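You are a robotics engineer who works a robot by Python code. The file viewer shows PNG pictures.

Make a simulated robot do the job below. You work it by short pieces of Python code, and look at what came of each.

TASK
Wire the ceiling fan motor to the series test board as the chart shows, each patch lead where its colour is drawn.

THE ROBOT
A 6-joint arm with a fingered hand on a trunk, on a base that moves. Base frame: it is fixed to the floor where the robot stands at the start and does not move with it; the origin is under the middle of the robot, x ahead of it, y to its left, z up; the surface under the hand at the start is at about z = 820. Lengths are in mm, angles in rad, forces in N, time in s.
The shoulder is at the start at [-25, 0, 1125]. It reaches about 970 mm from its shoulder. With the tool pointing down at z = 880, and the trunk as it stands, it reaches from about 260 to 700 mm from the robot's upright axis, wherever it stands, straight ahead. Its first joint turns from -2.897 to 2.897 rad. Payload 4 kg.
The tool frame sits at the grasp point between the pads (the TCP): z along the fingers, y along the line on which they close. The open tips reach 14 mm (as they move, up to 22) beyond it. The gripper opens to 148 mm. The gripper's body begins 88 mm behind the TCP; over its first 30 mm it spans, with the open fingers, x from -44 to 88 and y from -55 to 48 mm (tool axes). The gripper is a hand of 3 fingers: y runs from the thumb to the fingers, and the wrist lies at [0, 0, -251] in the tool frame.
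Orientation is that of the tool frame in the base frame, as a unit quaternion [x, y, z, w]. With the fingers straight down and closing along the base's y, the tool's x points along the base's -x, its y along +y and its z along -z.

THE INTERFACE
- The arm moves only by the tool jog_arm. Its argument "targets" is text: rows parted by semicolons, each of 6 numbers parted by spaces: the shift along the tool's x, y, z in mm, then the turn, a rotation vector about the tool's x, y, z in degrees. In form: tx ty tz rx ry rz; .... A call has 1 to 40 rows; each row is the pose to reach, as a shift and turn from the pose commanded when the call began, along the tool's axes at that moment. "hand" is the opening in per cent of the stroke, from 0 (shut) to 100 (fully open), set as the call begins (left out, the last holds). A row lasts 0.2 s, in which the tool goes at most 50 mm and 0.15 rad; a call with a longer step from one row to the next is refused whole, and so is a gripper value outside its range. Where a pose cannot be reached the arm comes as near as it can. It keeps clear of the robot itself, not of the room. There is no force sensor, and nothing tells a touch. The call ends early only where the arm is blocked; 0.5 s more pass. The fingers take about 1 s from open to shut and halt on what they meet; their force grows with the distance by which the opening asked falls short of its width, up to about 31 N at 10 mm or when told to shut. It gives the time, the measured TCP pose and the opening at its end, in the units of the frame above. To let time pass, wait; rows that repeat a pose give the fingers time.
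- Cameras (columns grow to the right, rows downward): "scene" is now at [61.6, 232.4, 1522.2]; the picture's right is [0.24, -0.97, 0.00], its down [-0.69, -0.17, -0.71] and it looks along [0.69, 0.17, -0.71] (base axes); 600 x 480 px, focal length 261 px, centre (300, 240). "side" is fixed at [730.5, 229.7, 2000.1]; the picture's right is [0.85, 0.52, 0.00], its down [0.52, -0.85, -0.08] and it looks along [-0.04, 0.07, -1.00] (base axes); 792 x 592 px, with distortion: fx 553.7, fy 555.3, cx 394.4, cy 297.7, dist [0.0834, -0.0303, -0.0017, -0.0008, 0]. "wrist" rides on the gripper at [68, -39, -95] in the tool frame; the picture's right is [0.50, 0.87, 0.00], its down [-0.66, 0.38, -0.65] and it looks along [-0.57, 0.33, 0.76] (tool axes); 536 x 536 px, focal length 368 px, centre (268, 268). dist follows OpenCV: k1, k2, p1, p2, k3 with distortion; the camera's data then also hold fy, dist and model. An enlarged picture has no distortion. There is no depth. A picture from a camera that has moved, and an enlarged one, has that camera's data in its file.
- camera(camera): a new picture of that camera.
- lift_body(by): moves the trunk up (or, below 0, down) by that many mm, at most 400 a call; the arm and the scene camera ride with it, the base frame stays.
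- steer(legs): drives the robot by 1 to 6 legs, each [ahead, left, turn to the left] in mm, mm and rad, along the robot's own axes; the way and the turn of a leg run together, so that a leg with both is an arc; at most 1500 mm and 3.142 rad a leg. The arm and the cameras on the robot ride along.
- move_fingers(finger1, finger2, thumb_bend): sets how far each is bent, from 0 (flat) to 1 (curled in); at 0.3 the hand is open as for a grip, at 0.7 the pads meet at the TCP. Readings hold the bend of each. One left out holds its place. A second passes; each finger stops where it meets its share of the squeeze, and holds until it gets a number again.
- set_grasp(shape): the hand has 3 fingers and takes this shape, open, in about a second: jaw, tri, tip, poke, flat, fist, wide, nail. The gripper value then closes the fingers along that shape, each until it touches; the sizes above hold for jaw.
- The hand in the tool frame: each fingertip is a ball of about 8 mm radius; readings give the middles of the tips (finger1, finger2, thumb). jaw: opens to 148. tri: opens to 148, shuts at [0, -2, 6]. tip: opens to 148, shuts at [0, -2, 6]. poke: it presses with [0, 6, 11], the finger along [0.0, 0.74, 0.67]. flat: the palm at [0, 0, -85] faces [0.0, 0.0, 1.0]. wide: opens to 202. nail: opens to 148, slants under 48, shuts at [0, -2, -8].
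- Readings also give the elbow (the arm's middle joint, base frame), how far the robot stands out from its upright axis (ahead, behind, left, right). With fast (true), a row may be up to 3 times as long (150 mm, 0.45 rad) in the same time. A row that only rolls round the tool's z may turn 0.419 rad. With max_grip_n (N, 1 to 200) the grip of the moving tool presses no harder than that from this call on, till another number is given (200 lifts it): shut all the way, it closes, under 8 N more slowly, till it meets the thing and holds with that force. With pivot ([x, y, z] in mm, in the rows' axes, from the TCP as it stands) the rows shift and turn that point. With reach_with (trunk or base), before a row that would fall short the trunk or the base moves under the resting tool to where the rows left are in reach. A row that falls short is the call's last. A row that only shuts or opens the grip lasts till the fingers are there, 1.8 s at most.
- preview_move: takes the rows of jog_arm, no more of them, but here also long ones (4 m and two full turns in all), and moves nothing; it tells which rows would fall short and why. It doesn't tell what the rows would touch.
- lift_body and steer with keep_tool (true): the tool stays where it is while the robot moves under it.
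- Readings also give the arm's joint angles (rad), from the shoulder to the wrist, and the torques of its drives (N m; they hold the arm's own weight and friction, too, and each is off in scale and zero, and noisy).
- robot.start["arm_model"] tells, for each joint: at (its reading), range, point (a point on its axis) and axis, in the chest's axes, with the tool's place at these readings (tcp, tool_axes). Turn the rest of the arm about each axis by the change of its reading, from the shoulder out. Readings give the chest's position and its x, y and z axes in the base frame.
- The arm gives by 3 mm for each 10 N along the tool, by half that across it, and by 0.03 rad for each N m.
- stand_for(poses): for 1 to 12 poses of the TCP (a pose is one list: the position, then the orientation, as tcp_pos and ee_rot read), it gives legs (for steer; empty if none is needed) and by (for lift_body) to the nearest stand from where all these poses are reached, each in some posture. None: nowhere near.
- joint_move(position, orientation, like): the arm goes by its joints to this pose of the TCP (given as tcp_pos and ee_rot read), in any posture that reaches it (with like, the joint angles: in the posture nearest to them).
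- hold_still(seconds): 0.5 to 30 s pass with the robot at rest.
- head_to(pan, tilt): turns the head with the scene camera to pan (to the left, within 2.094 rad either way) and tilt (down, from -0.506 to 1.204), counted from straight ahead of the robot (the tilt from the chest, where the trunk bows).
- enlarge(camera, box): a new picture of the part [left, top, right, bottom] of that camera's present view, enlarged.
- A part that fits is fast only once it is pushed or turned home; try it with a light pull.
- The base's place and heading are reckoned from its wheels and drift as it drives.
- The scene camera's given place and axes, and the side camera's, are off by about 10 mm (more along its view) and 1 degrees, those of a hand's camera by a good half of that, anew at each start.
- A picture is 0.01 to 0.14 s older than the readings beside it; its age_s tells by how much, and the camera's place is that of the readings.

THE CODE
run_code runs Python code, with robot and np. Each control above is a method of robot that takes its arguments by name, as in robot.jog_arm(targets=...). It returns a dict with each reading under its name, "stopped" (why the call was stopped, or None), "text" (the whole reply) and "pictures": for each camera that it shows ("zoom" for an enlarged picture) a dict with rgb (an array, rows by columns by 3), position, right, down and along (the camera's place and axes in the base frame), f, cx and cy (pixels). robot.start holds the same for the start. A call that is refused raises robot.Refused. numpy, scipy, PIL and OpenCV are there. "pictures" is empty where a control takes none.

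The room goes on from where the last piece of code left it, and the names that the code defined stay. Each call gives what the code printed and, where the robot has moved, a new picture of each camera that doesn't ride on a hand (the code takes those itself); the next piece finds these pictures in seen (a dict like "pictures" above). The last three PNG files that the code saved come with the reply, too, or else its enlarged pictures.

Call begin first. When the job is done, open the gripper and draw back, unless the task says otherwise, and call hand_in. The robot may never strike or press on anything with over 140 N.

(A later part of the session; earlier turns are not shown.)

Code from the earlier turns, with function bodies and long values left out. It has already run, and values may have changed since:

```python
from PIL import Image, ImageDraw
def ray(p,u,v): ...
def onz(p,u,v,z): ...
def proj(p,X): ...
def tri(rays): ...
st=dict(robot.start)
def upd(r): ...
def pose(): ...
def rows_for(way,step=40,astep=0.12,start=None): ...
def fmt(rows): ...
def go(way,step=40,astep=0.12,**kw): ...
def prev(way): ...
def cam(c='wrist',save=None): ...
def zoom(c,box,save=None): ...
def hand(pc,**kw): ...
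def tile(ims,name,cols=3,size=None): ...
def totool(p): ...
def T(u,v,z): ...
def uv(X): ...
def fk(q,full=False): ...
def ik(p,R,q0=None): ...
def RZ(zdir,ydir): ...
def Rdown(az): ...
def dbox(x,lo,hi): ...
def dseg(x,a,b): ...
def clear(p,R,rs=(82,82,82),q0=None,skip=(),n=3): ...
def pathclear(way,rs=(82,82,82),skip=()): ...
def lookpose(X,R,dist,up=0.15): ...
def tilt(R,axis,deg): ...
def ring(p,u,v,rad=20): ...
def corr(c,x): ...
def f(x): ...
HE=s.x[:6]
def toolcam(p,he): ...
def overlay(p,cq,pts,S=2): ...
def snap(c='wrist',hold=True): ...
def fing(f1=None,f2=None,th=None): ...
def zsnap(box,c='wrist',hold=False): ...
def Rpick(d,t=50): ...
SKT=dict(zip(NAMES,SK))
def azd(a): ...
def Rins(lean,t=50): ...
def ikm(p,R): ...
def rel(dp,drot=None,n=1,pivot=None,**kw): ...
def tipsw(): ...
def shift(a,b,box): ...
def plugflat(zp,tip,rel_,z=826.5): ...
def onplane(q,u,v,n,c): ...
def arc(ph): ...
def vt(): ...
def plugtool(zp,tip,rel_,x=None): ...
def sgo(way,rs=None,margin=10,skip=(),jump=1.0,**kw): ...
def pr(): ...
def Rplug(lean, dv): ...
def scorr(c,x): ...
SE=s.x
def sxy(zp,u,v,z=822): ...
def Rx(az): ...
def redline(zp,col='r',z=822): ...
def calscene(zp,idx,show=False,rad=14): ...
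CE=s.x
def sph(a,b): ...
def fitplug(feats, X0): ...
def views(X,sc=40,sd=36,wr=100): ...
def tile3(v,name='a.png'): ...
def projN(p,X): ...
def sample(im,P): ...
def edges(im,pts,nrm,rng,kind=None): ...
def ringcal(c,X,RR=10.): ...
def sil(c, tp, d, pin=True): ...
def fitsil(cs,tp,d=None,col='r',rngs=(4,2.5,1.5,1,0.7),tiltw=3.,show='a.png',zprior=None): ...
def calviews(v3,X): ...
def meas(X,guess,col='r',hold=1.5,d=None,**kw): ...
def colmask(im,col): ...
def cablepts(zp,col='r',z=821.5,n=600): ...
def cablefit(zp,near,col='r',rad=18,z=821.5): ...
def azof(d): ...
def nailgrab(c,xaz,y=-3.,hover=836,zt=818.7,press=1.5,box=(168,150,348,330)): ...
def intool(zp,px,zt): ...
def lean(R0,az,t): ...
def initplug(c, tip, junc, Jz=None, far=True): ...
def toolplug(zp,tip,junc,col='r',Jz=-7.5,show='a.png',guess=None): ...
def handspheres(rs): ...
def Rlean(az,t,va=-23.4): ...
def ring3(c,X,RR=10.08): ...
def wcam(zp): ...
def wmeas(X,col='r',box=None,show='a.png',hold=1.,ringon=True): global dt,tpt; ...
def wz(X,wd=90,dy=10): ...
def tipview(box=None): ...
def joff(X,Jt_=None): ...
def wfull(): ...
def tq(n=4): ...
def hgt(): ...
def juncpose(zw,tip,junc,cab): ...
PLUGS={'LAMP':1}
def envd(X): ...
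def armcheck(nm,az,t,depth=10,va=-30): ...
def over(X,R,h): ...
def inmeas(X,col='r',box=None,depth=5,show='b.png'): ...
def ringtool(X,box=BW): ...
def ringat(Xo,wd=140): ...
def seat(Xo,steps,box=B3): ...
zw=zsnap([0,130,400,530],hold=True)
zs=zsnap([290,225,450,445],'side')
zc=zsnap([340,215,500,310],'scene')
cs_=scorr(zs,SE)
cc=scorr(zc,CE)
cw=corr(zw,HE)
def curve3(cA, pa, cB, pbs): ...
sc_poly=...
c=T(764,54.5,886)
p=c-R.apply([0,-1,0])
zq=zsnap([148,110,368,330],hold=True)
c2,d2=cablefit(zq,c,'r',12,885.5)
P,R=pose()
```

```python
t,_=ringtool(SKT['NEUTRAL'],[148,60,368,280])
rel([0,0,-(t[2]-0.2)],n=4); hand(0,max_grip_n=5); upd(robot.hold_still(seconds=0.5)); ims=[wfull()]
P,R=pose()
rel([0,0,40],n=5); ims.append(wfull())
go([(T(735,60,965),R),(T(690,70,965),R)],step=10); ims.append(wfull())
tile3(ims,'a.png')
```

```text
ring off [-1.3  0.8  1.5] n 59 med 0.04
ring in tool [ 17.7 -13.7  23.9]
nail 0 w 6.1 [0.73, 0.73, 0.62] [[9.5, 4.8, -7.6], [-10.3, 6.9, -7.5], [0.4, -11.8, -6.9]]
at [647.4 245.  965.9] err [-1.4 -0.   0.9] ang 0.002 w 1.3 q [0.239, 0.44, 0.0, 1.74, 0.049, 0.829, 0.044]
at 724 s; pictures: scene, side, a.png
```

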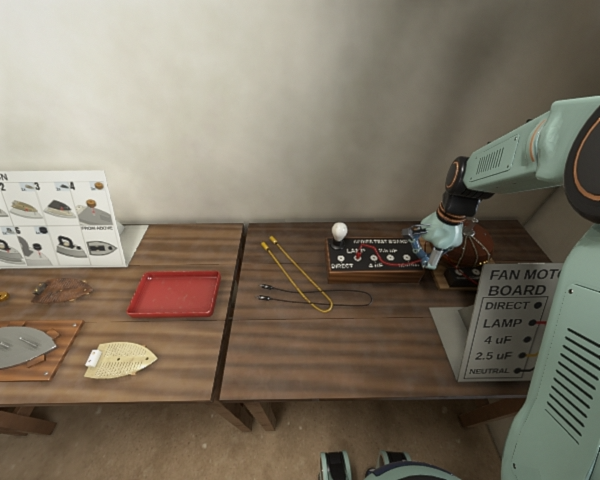

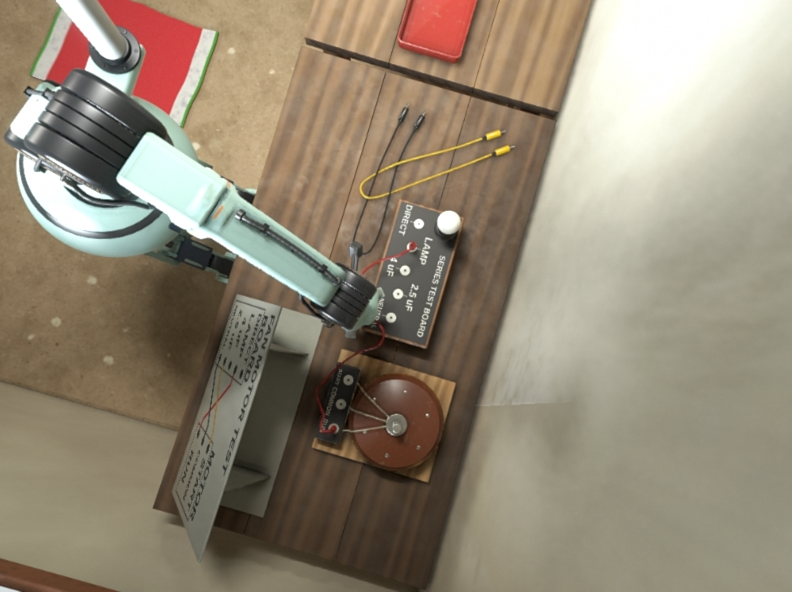

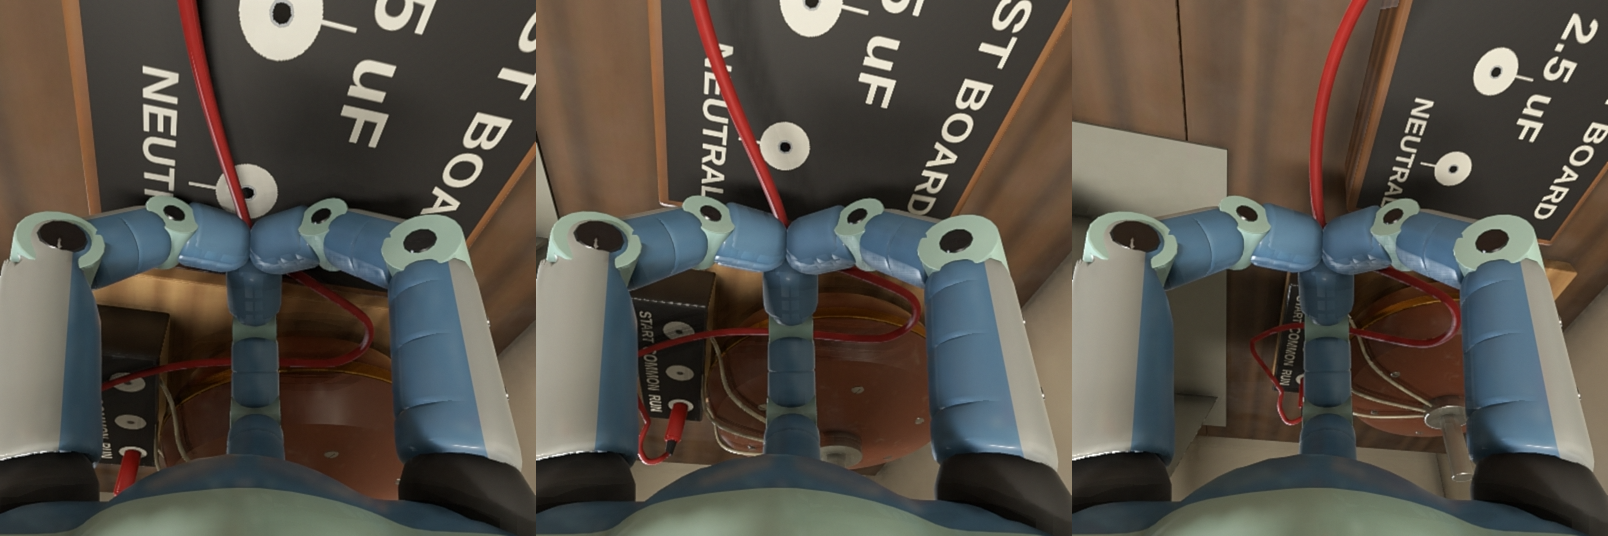

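```python
R2=Rx(62)
sgo([(T(645,100,950),R2),(T(622,115,900),R2)],step=10,margin=5); ims=[wfull()]
sgo([(T(620,118,838),R2)],step=10,margin=5); ims.append(wfull())
hand(17); rel([0,0,70],n=6); ims.append(wfull())
tile3(ims,'a.png')
sgo([(T(620,200,1000),R2),(T(600,430,1000),Rx(80))],step=25)
```

```text
check ((40.8, 'body', 'chart'), np.float64(0.0), np.float64(0.22), [0.17, 0.42, 0.0, 2.04, 0.04, 0.55, 0.28])
at [572.8 271.6 899.5] err [ 1.3  0.6 -0.5] ang 0.003 w 0.8 q [0.169, 0.421, 0.0, 2.039, 0.044, 0.548, 0.278]
check ((19.0, 'dj', 'table'), np.float64(0.0), np.float64(0.14), [0.16, 0.56, 0.0, 2.05, 0.05, 0.41, 0.28])
at [570.  273.8 837.1] err [ 1.2  0.4 -0.9] ang 0.007 w 0.8 q [0.161, 0.559, 0.0, 2.044, 0.054, 0.407, 0.284]
nail 17 w 25.6 [0.68, 0.68, 0.56] [[17.5, 10.8, -8.1], [-18.1, 10.0, -8.6], [-0.3, -21.6, -9.1]]
check ((69.4, 'body', 'chart'), np.float64(0.0), np.float64(0.11), [-0.55, 0.32, 0.0, 1.85, -0.09, 0.86, 0.78])
at [ 468.2  570.4 1000.9] err [-1.1  0.6  0.9] ang 0.006 w 25.7 q [-0.553, 0.323, 0.0, 1.847, -0.086, 0.866, 0.775]
at 735 s; pictures: scene, side, a.png
```

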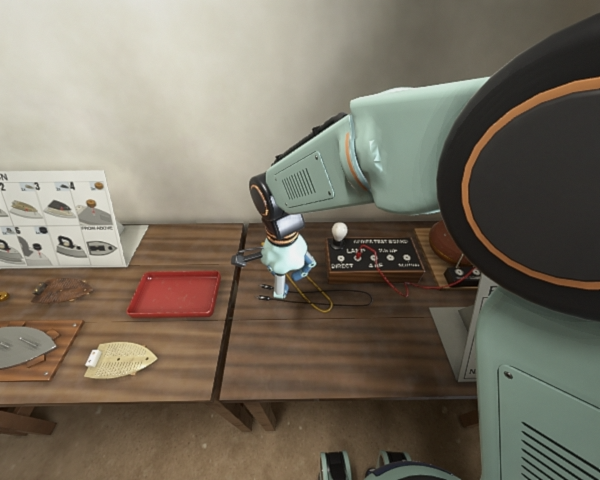

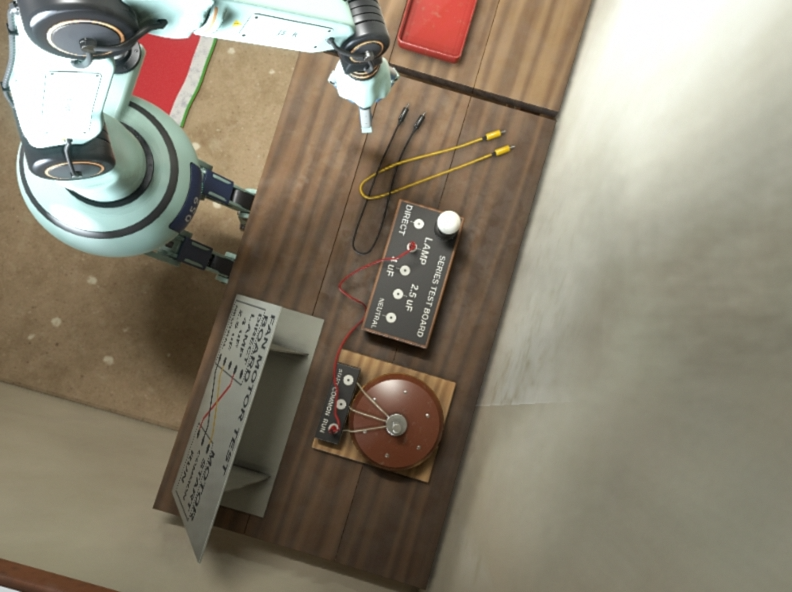

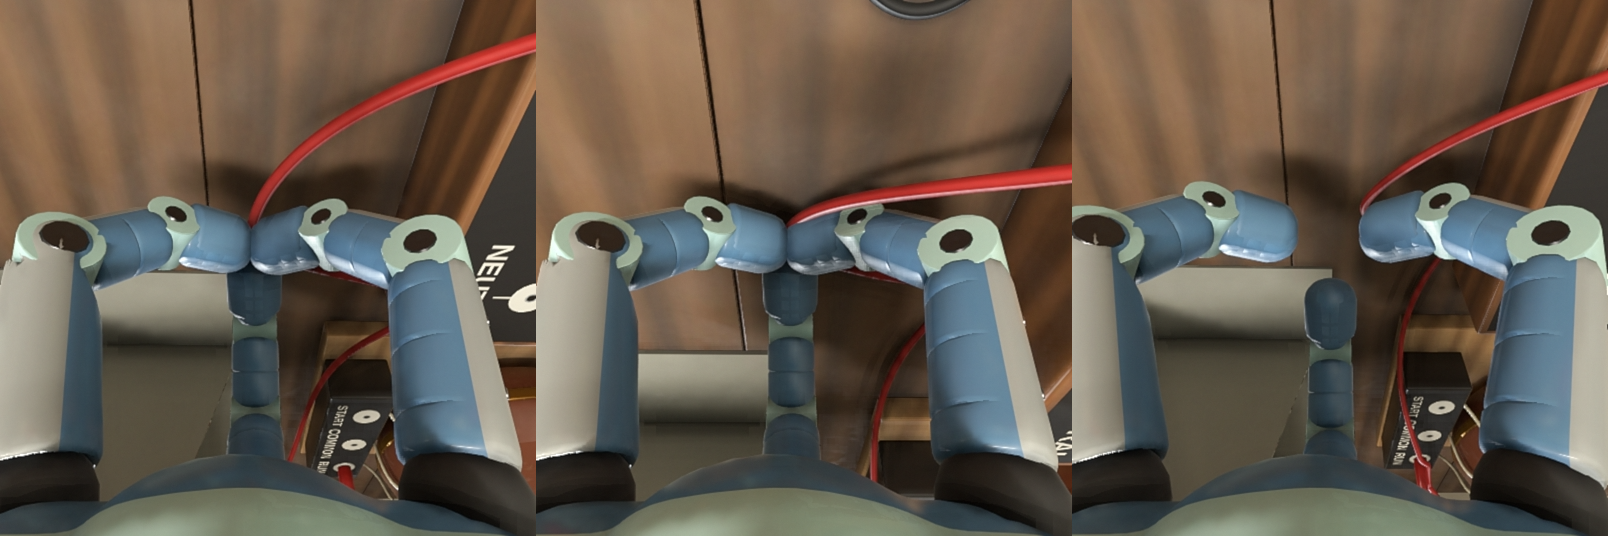

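```python
zs=zsnap([290,340,410,450],'side'); zc=zsnap([420,245,490,301],'scene')
tile3([zs,zc,wfull()],'a.png')
```

```text
at 735 s; pictures: a.png
```

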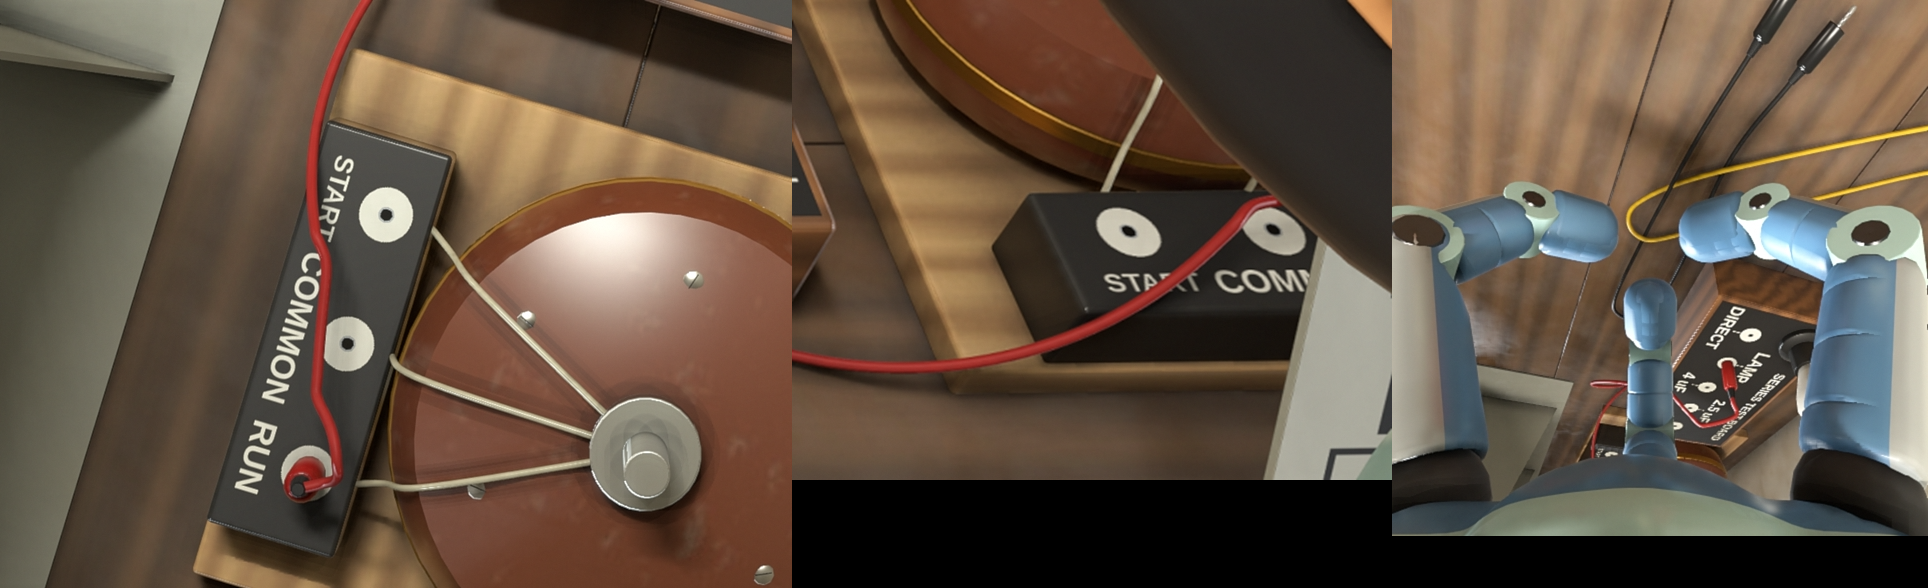

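```python
cs_=scorr(zs,SE); cc=scorr(zc,CE)
sc_poly=[(0,358),(100,366),(170,365),(260,340),(330,310),(400,265),(440,228),(456,208),(488,198)]
for pa in [(368,5),(335,55),(318,115),(312,185),(318,235),(324,258),(322,300)]: print(pa,uv(curve3(cs_,pa,cc,sc_poly)))
```

```text
(368, 5) [680.    0.9 836.7]
(335, 55) [674.8 -20.6 851.9]
(318, 115) [676.5 -43.6 866.9]
(312, 185) [683.6 -67.9 885.6]
(318, 235) [692.3 -83.3 901.7]
(324, 258) [697.2 -90.2 906.3]
(322, 300) [ 701.8 -104.1  902.8]
at 735 s; pictures: none, as the robot has not moved
```

```python
R=Rx(55); c=T(690,-79.5,897); p=c-R.apply([0,-1,-6]); q0=ikm(p,R)
print(clear(p,R,(21,21,21),q0,n=5)[2])
for u_,z_ in [(660,875),(650,865),(645,860)]:
    for t in (0,15):
        R2=lean(Rx(55),40,t); print(u_,z_,t,clear(T(u_,-80,z_),R2,(21,21,21),q0,n=4)[2])
```

```text
[(15.5, 'dj', 'motor'), (16.4, 'dj', 'wire'), (16.6, 'mid', 'motor'), (17.5, 'mid', 'wire'), (19.6, 'kn', 'motor')]
660 875 0 [(6.0, 'dj', 'block'), (8.2, 'tip', 'block'), (13.6, 'fore', 'chart'), (16.5, 'mid', 'block')]
660 875 15 [(-3.8, 'dj', 'block'), (3.0, 'tip', 'block'), (4.2, 'mid', 'block'), (12.2, 'kn', 'block')]
650 865 0 [(-3.6, 'dj', 'block'), (1.7, 'fore', 'chart'), (5.1, 'body', 'chart'), (6.5, 'mid', 'block')]
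650 865 15 [(-6.1, 'dj', 'block'), (-5.8, 'mid', 'block'), (2.2, 'kn', 'block'), (9.4, 'tip', 'block')]
645 860 0 [(-4.3, 'fore', 'chart'), (-1.1, 'body', 'chart'), (-0.4, 'dj', 'block'), (0.8, 'fore', 'chart')]
645 860 15 [(-9.0, 'mid', 'block'), (-2.8, 'kn', 'block'), (-1.1, 'dj', 'block'), (13.3, 'kn', 'strut')]
at 735 s; pictures: none, as the robot has not moved
```

```python
sgo([(T(660,200,1040),Rx(60)),(T(700,-40,1030),R),(np.r_[p[:2],980],R),(np.r_[p[:2],925],R)],step=25,margin=5)
zq=zsnap([148,110,368,330],hold=True); a=wfull()
c2,d2=cablefit(zq,c,'r',10,897); P,R=pose(); print(R.inv().apply(c2-P))
rel(np.r_[(c2-R.apply([0,-1,0])-P)[:2],0]); rel([0,0,891-P[2]],n=5); pr()
tile3([a,zq,zsnap([148,110,368,330],hold=True)],'a.png')
```

```text
check ((33.1, 'dj', 'wire'), np.float64(0.0), np.float64(0.11), [0.5, 0.64, 0.0, 1.52, 0.08, 0.86, 0.06])
at [690.4 101.5 924.9] err [ 2.2  1.3 -0.1] ang 0.009 w 25.7 q [0.494, 0.644, 0.0, 1.515, 0.08, 0.869, 0.056]
cable at [689.9 -79.5 897. ] az 102.4 69
[-1.8 -2.7 28.1]
[690.2 -80.  889.8] [[17.9, 10.4, -8.1], [-18.9, 10.7, -8.5], [0.6, -20.9, -8.5]] [897.8 898.3 898.3] 25.7
at 744 s; pictures: scene, side, a.png
```

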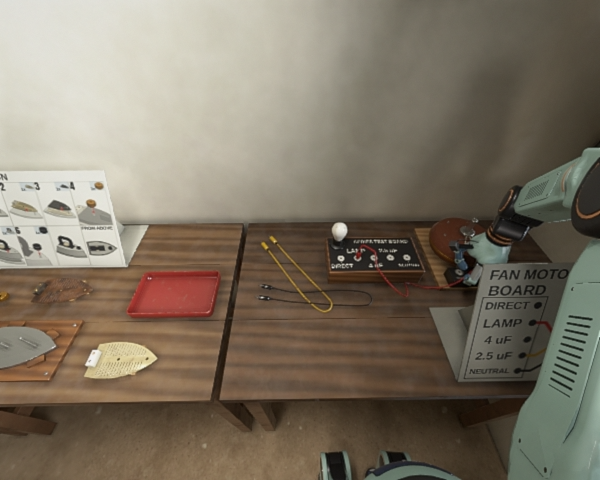

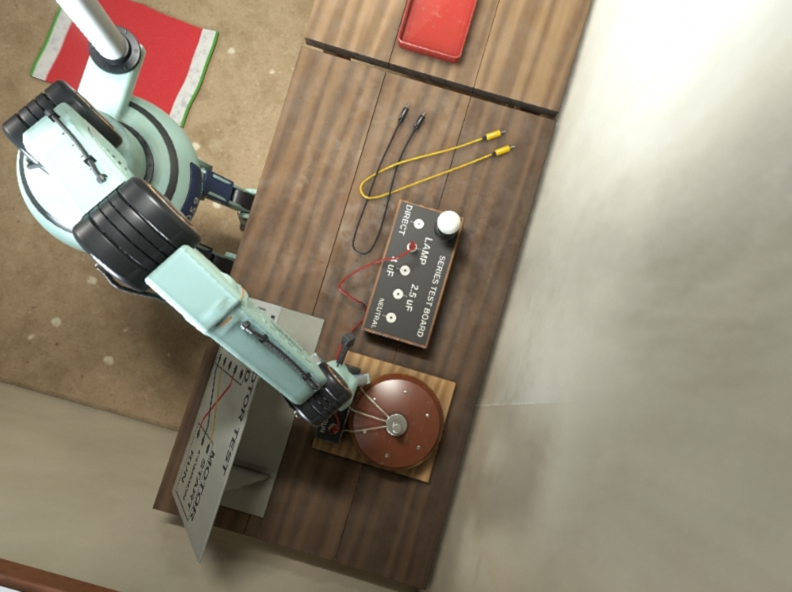

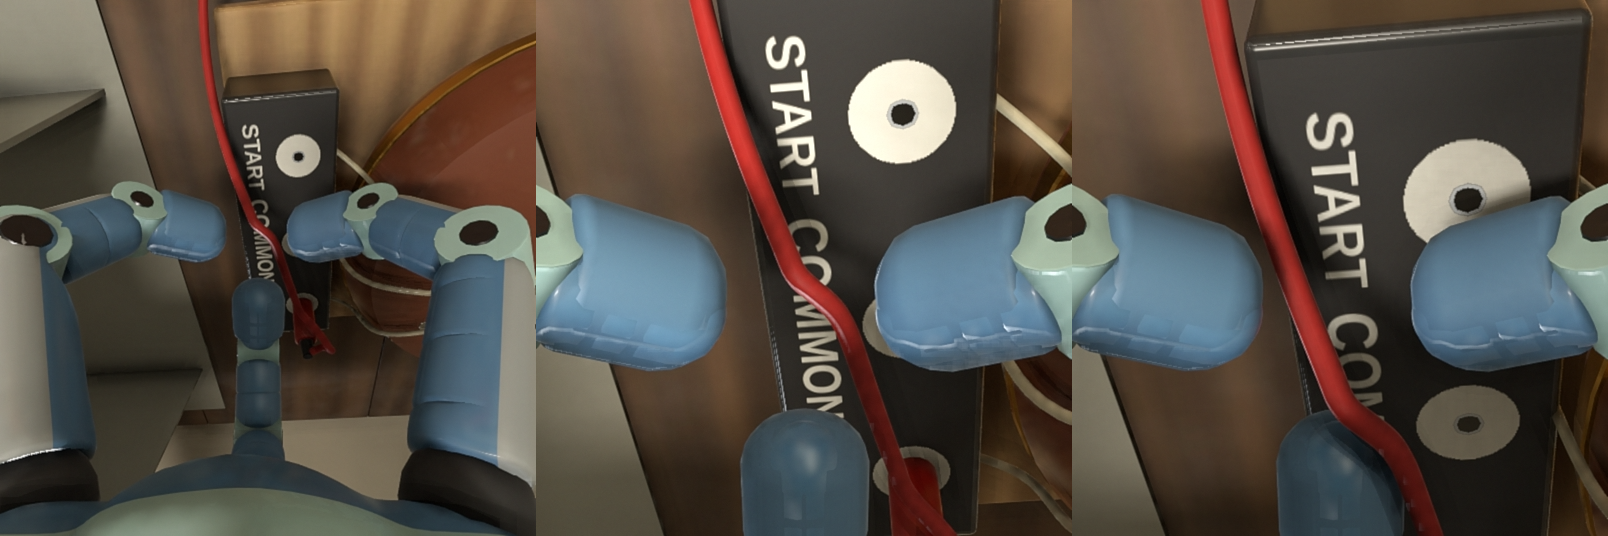

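```python
hand(0,max_grip_n=5); upd(robot.hold_still(seconds=0.5)); ims=[wfull()]
R2=lean(Rx(50),30,10)
sgo([(T(652,-92,884),R2)],step=6,astep=0.03,margin=3); ims.append(wfull())
hand(19); 
sgo([(T(655,-100,900),R2),(T(665,-100,960),R2)],step=8,margin=3); ims.append(wfull())
tile3(ims,'a.png')
sgo([(T(700,-40,1030),Rx(55)),(T(660,200,1040),Rx(60)),(T(640,430,1000),Rx(50))],step=25,margin=5)
tile3([zsnap([290,260,450,450],'side')],'b.png')
```

```text
nail 0 w 0.1 [0.74, 0.73, 0.65] [[6.9, 4.2, -5.6], [-8.1, 4.4, -5.6], [-0.1, -8.4, -6.6]]
check ((12.8, 'dj', 'block'), np.float64(0.0), np.float64(0.25), [0.48, 0.7, 0.0, 1.56, -0.11, 0.86, 0.3])
at [655.1  77.7 885.4] err [ 1.4 -1.   1.4] ang 0.009 w 0.1 q [0.482, 0.7, 0.0, 1.553, -0.105, 0.867, 0.293]
nail 19 w 27.2 [0.67, 0.68, 0.56] [[19.6, 10.7, -8.3], [-18.6, 11.2, -8.3], [0.2, -21.7, -7.5]]
check ((24.2, 'dj', 'block'), np.float64(0.0), np.float64(0.14), [0.49, 0.62, 0.0, 1.46, -0.1, 1.04, 0.26])
at [666.8  76.9 959.9] err [-1.6  2.6 -0.1] ang 0.007 w 27.4 q [0.485, 0.609, 0.0, 1.473, -0.103, 1.031, 0.265]
check ((58.0, 'body', 'chart'), np.float64(0.0), np.float64(0.15), [-0.51, 0.4, 0.0, 1.72, -0.08, 0.91, 1.25])
at [ 508.2  578.9 1002. ] err [ 0.3 -1.2  2. ] ang 0.006 w 27.4 q [-0.506, 0.394, 0.0, 1.717, -0.073, 0.916, 1.237]
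at 756 s; pictures: scene, side, a.png, b.png
```

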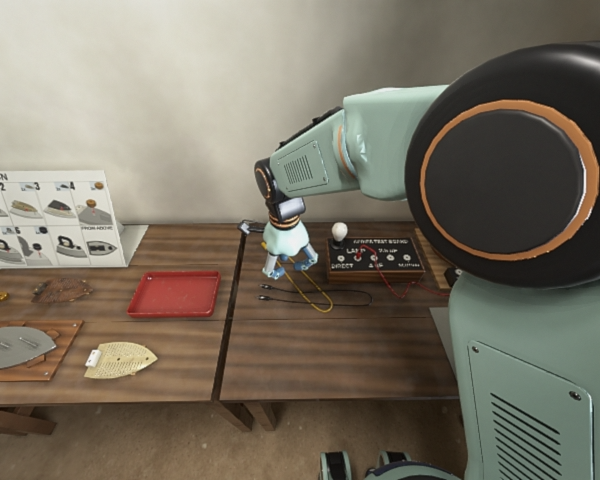

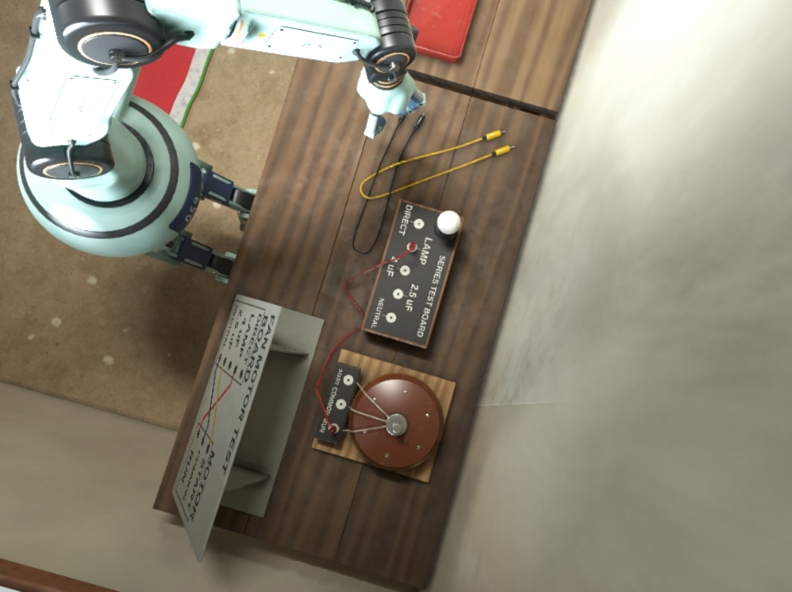

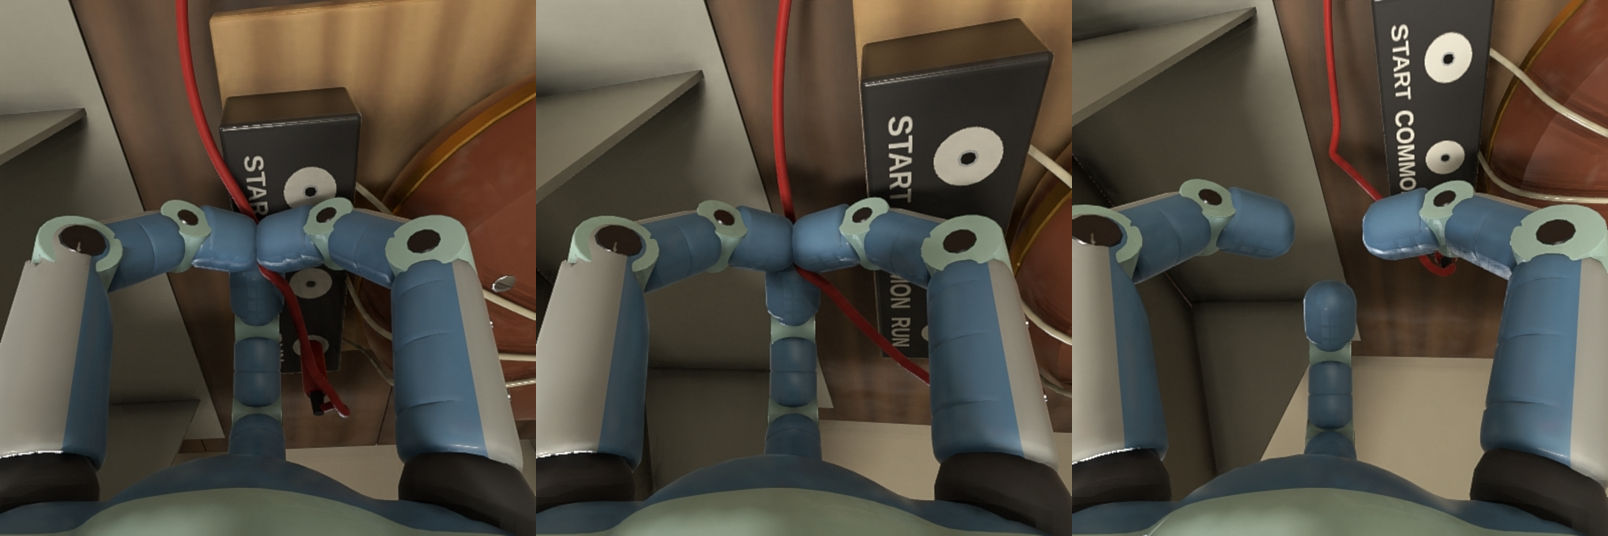

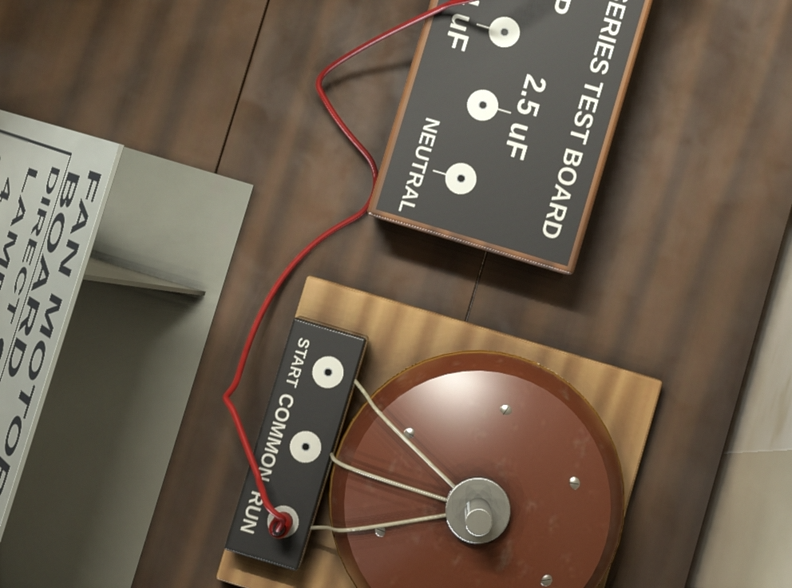

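```python
hand(16)
R=Rx(79); p=T(650,468,880)
sgo([(p,R)],step=20,margin=5)
zw=zsnap([140,0,400,260],hold=True); tile3([wfull(),zw],'a.png')
for az in (100,115,125,135):
    for t in (55,62): armcheck('NEUTRAL',az,t)
```

```text
nail 16 w 23.8 [0.7, 0.7, 0.57] [[15.9, 8.8, -9.0], [-16.2, 9.6, -9.6], [0.3, -18.2, -8.5]]
check ((61.0, 'dj', 'table'), np.float64(0.0), np.float64(0.14), [-0.55, 0.65, 0.0, 1.67, -0.11, 0.71, 0.82])
at [508.6 619.6 879.6] err [ 0.8  0.2 -0.4] ang 0.013 w 23.0 q [-0.55, 0.658, 0.0, 1.663, -0.11, 0.712, 0.827]
NEUTRAL 100 55 [-0.14, 0.74, 0.0, 1.64, -1.22, 1.08, 1.37] [(7.4, 'cam', 'plugLAMP'), (22.5, 'cam', 'plugLAMP'), (24.0, 'cam', 'board'), (40.6, 'dj', 'board'), (41.0, 'dj', 'board')]
NEUTRAL 100 62 [-0.17, 0.79, 0.0, 1.63, -1.31, 1.18, 1.45] [(8.1, 'cam', 'plugLAMP'), (8.7, 'cam', 'board'), (16.6, 'cam', 'plugLAMP'), (32.1, 'body', 'plugLAMP'), (32.9, 'body', 'plugLAMP')]
NEUTRAL 115 55 [-0.12, 0.66, 0.0, 1.84, -1.51, 0.91, 1.46] [(24.0, 'cam', 'board'), (37.1, 'cam', 'plugLAMP'), (40.6, 'dj', 'board'), (41.0, 'dj', 'board'), (41.3, 'mid', 'board')]
NEUTRAL 115 62 [-0.16, 0.71, 0.0, 1.85, -1.6, 1.03, 1.57] [(8.7, 'cam', 'board'), (37.3, 'cam', 'plugLAMP'), (38.6, 'kn', 'board'), (38.9, 'cam', 'board'), (38.9, 'kn', 'board')]
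NEUTRAL 125 55 [-0.09, 0.61, 0.0, 1.95, -1.75, 0.82, 1.55] [(27.4, 'cam', 'board'), (40.6, 'dj', 'board'), (41.0, 'dj', 'board'), (41.3, 'mid', 'board'), (41.7, 'mid', 'board')]
NEUTRAL 125 62 [-0.13, 0.66, 0.0, 1.97, -1.84, 0.96, 1.68] [(13.4, 'cam', 'board'), (38.6, 'kn', 'board'), (38.9, 'kn', 'board'), (39.5, 'mid', 'board'), (39.8, 'mid', 'board')]
NEUTRAL 135 55 [-0.05, 0.58, 0.0, 2.05, -2.03, 0.75, 1.67] [(35.9, 'cam', 'board'), (40.6, 'dj', 'board'), (41.0, 'dj', 'board'), (41.3, 'mid', 'board'), (41.7, 'mid', 'board')]
NEUTRAL 135 62 [-0.08, 0.63, 0.0, 2.08, -2.12, 0.91, 1.79] [(24.4, 'cam', 'board'), (38.6, 'kn', 'board'), (38.9, 'kn', 'board'), (39.5, 'mid', 'board'), (39.8, 'mid', 'board')]
at 759 s; pictures: scene, side, a.png
```

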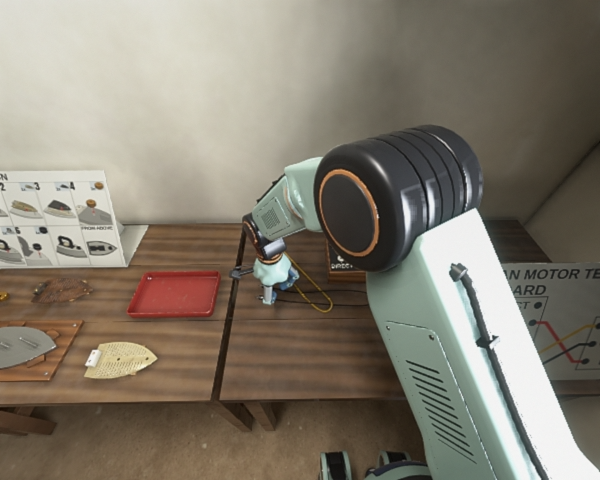

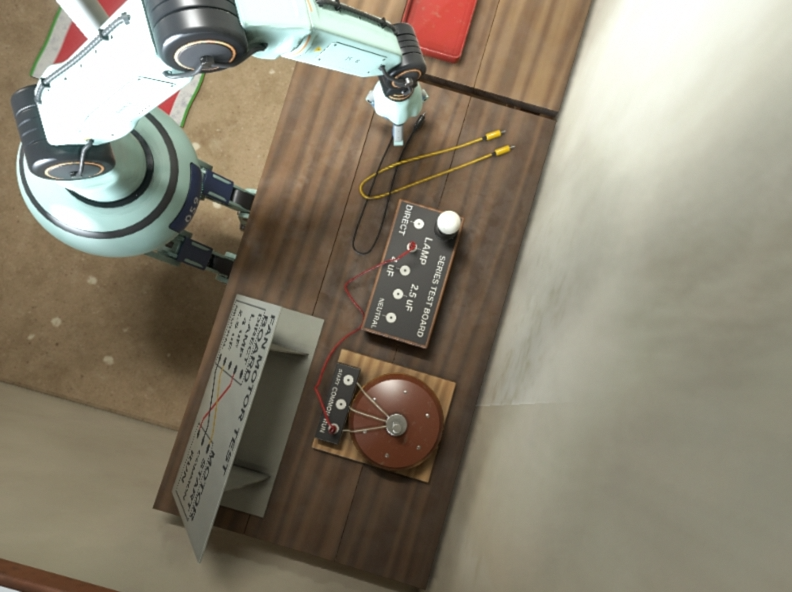

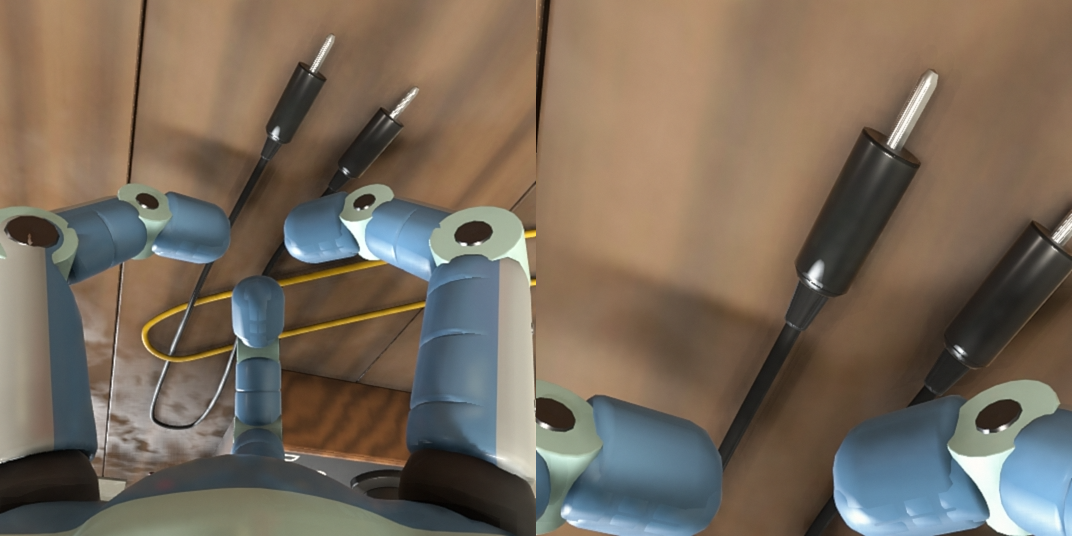

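```python
j,dp,dc=juncpose(zw,(935-536,70),(793-536,326),(735-536,435))
def setnails(j,xaz,want=(11.5,-6.8)):
    R=Rx(xaz); p=j-R.apply([want[0],want[1],0])
    sgo([(np.r_[p[:2],860],R),(np.r_[p[:2],838],R)],step=15,margin=5)
    zq=zsnap([148,90,368,310],hold=True); tile3([wfull(),zq],'a.png'); return zq
zq=setnails(j,azof(dp)-10)
```

```text
tip [660.7 531.8 826. ] junc [651.9 478.1 825.5] len 54.4 plug az 80.7 cable az -97.3 dist 33.5
check ((19.0, 'dj', 'table'), np.float64(0.0), np.float64(0.12), [-0.54, 0.74, 0.0, 1.65, -0.11, 0.64, 0.96])
at [512.9 616.5 837.6] err [-0.1 -1.2 -0.4] ang 0.005 w 23.0 q [-0.536, 0.737, 0.0, 1.655, -0.119, 0.641, 0.955]
at 761 s; pictures: scene, side, a.png
```

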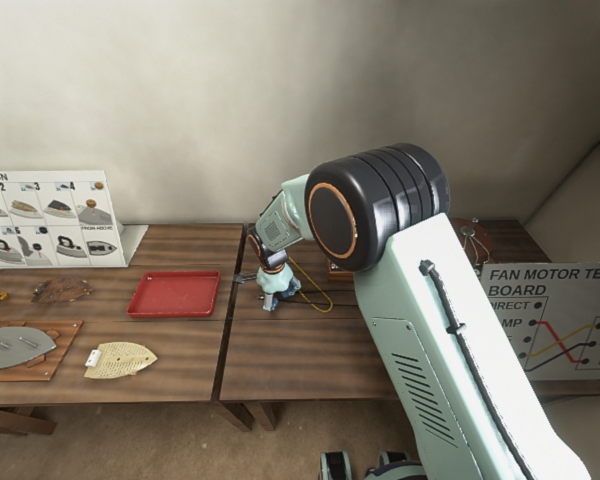

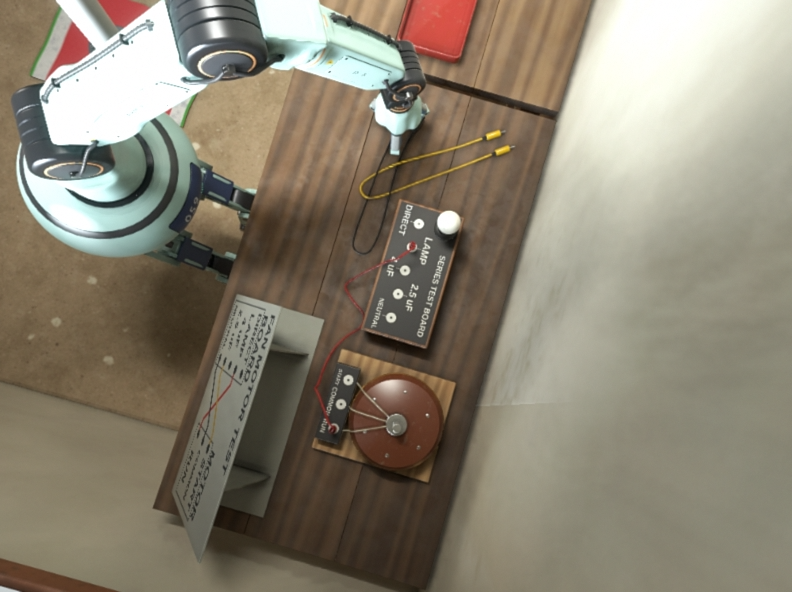

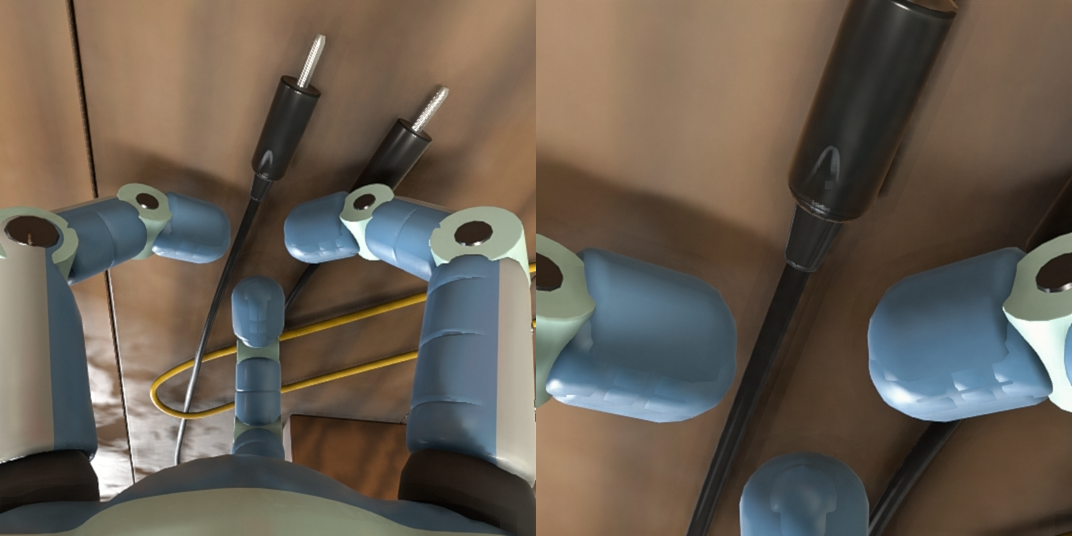

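```python
def trim(zq,px,want=(11.5,-6.8),zt=817.2):
    P,R=pose(); jt=onplane(toolcam(zq,HE),*px,np.array([0,0,1.]),P[2]-824.6); print('junction tool',jt)
    v_=R.apply([jt[0]-want[0],jt[1]-want[1],0]); v_[2]=0
    rel(v_+[0,0,-2]); P=pose()[0]; rel([0,0,zt-P[2]],n=4)
    zq=zsnap([148,90,368,310],hold=True); pr()
    im=Image.fromarray(zq['rgb']); dr=ImageDraw.Draw(im); u,v=projN(toolcam(zq,HE),[np.array([want[0],want[1],-5.3])])[0]; dr.line([u-6,v,u+6,v],fill=(0,255,0)); dr.line([u,v-6,u,v+6],fill=(0,255,0))
    tile3([wfull(),dict(rgb=np.array(im))],'a.png'); return zq
zq=trim(zq,(802-536,266))
```

```text
junction tool [10.2 -6.1 13.2]
[653.8 464.3 823.5] [[16.1, 8.9, -8.0], [-17.0, 10.1, -8.4], [-0.2, -19.8, -8.3]] [831.9 831.7 831.6] 23.5
at 763 s; pictures: scene, side, a.png
```

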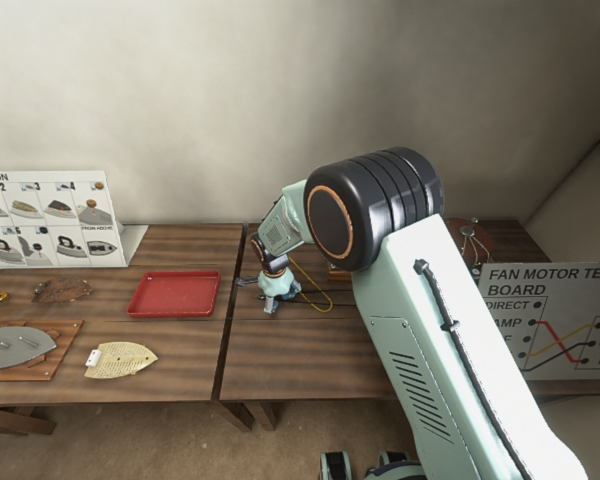

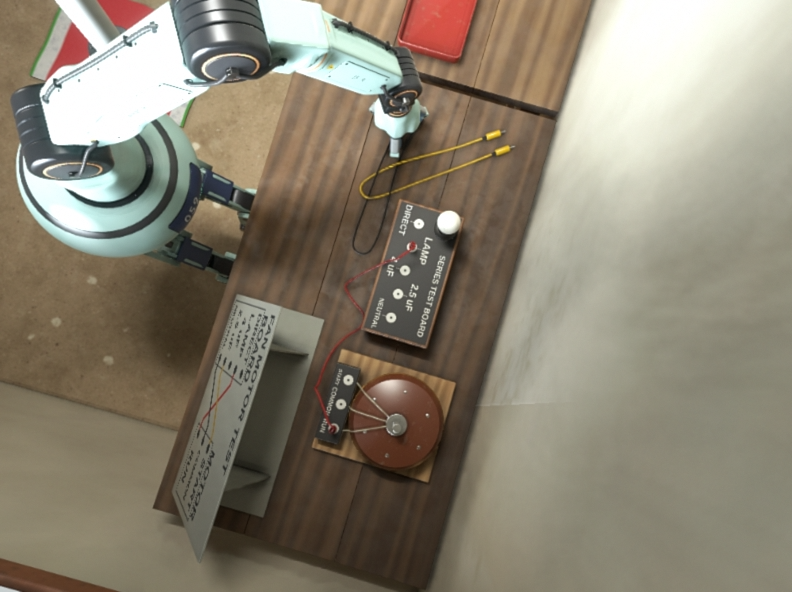

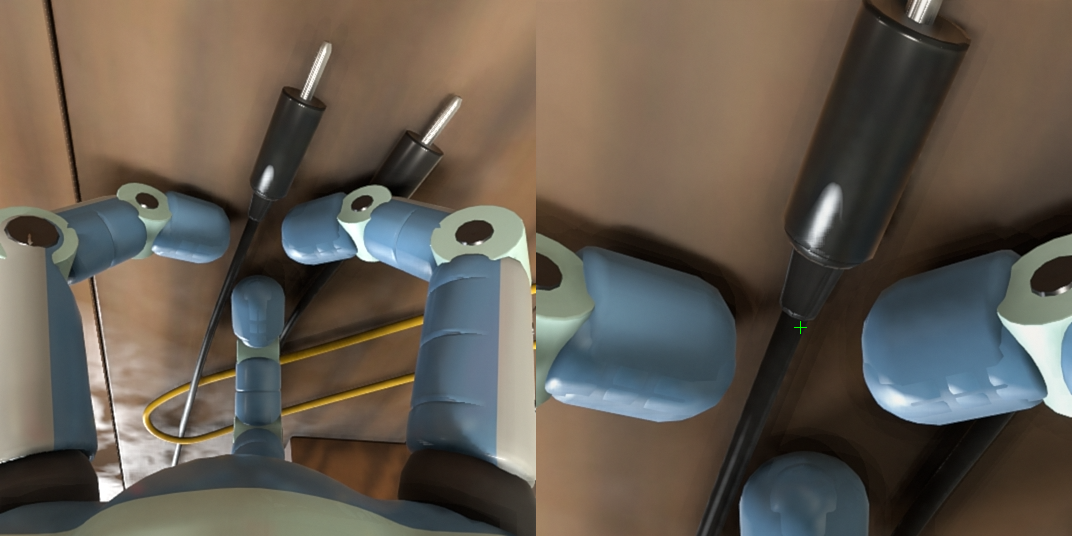

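```python
print(st['joint torques'])
rel([0,0,5]); pr(); print(st['joint torques'])
ims=[]
hand(24); ims.append(wfull()); hand(33); ims.append(wfull()); hand(16); ims.append(wfull()); pr()
tile3(ims,'a.png')
```

```text
[-0.01, -14.52, -0.23, -2.13, -0.28, 0.1, -0.14]
[654.5 463.8 824.6] [[17.6, 9.8, -7.7], [-17.0, 10.1, -8.4], [-0.2, -19.8, -8.3]] [832.6 832.9 832.8] 22.9
[-0.68, -17.28, -0.3, -4.83, -0.19, -0.32, -0.09]
nail 24 w 37.2 [0.62, 0.65, 0.54] [[25.7, 16.0, -8.0], [-22.2, 12.1, -8.3], [-0.1, -25.9, -8.1]]
nail 33 w 48.6 [0.59, 0.61, 0.49] [[30.4, 16.7, -7.9], [-28.5, 16.0, -8.5], [-0.7, -31.9, -8.3]]
nail 16 w 22.6 [0.7, 0.7, 0.57] [[16.0, 8.3, -7.7], [-16.3, 9.5, -7.7], [0.1, -18.9, -9.5]]
[654.6 463.1 823. ] [[16.0, 8.3, -7.7], [-16.3, 9.5, -7.7], [0.1, -18.9, -9.5]] [830.7 830.7 832.6] 22.6
at 768 s; pictures: scene, side, a.png
```

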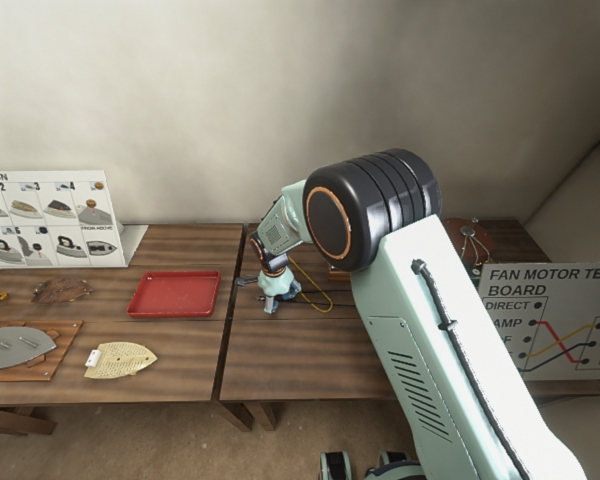

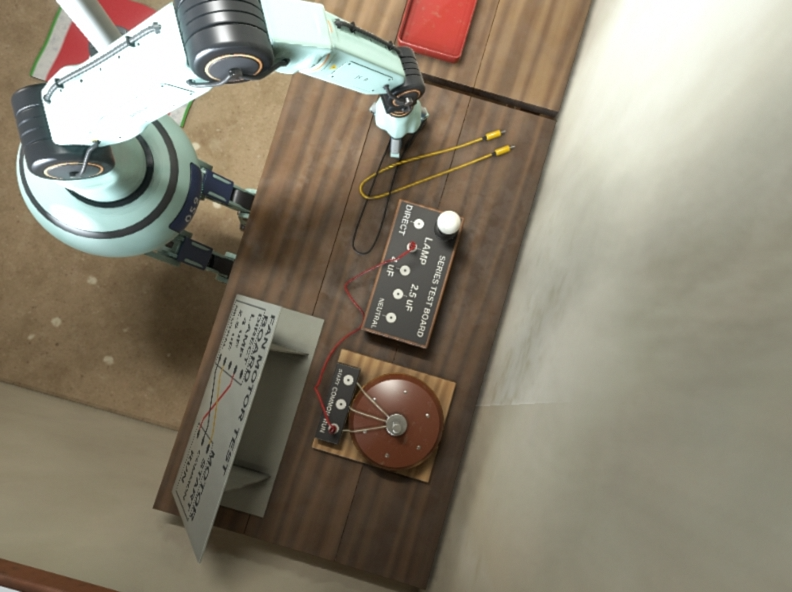

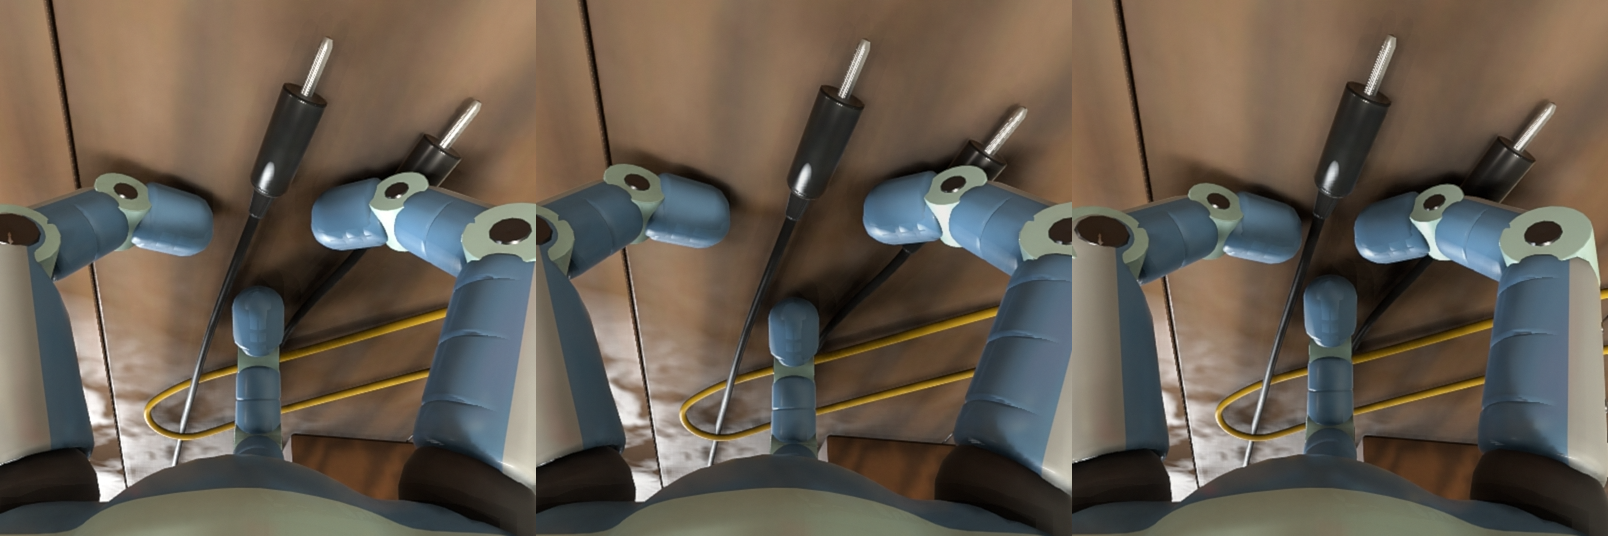

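```python
P,R=pose(); v_=R.apply([0,-2.0,0]); v_[2]=0; rel(v_); rel([0,0,-5],n=2)
zq=zsnap([148,90,368,310],hold=True); pr(); print(st['joint torques'])
tile3([wfull(),zq],'a.png')
```

```text
[652.4 463.3 820. ] [[16.6, 8.7, -7.7], [-17.9, 10.4, -7.9], [-0.7, -20.0, -9.0]] [827.7 827.8 829. ] 23.8
[-1.44, -19.31, 0.26, -4.27, -0.08, -0.14, -0.17]
at 770 s; pictures: scene, side, a.png
```

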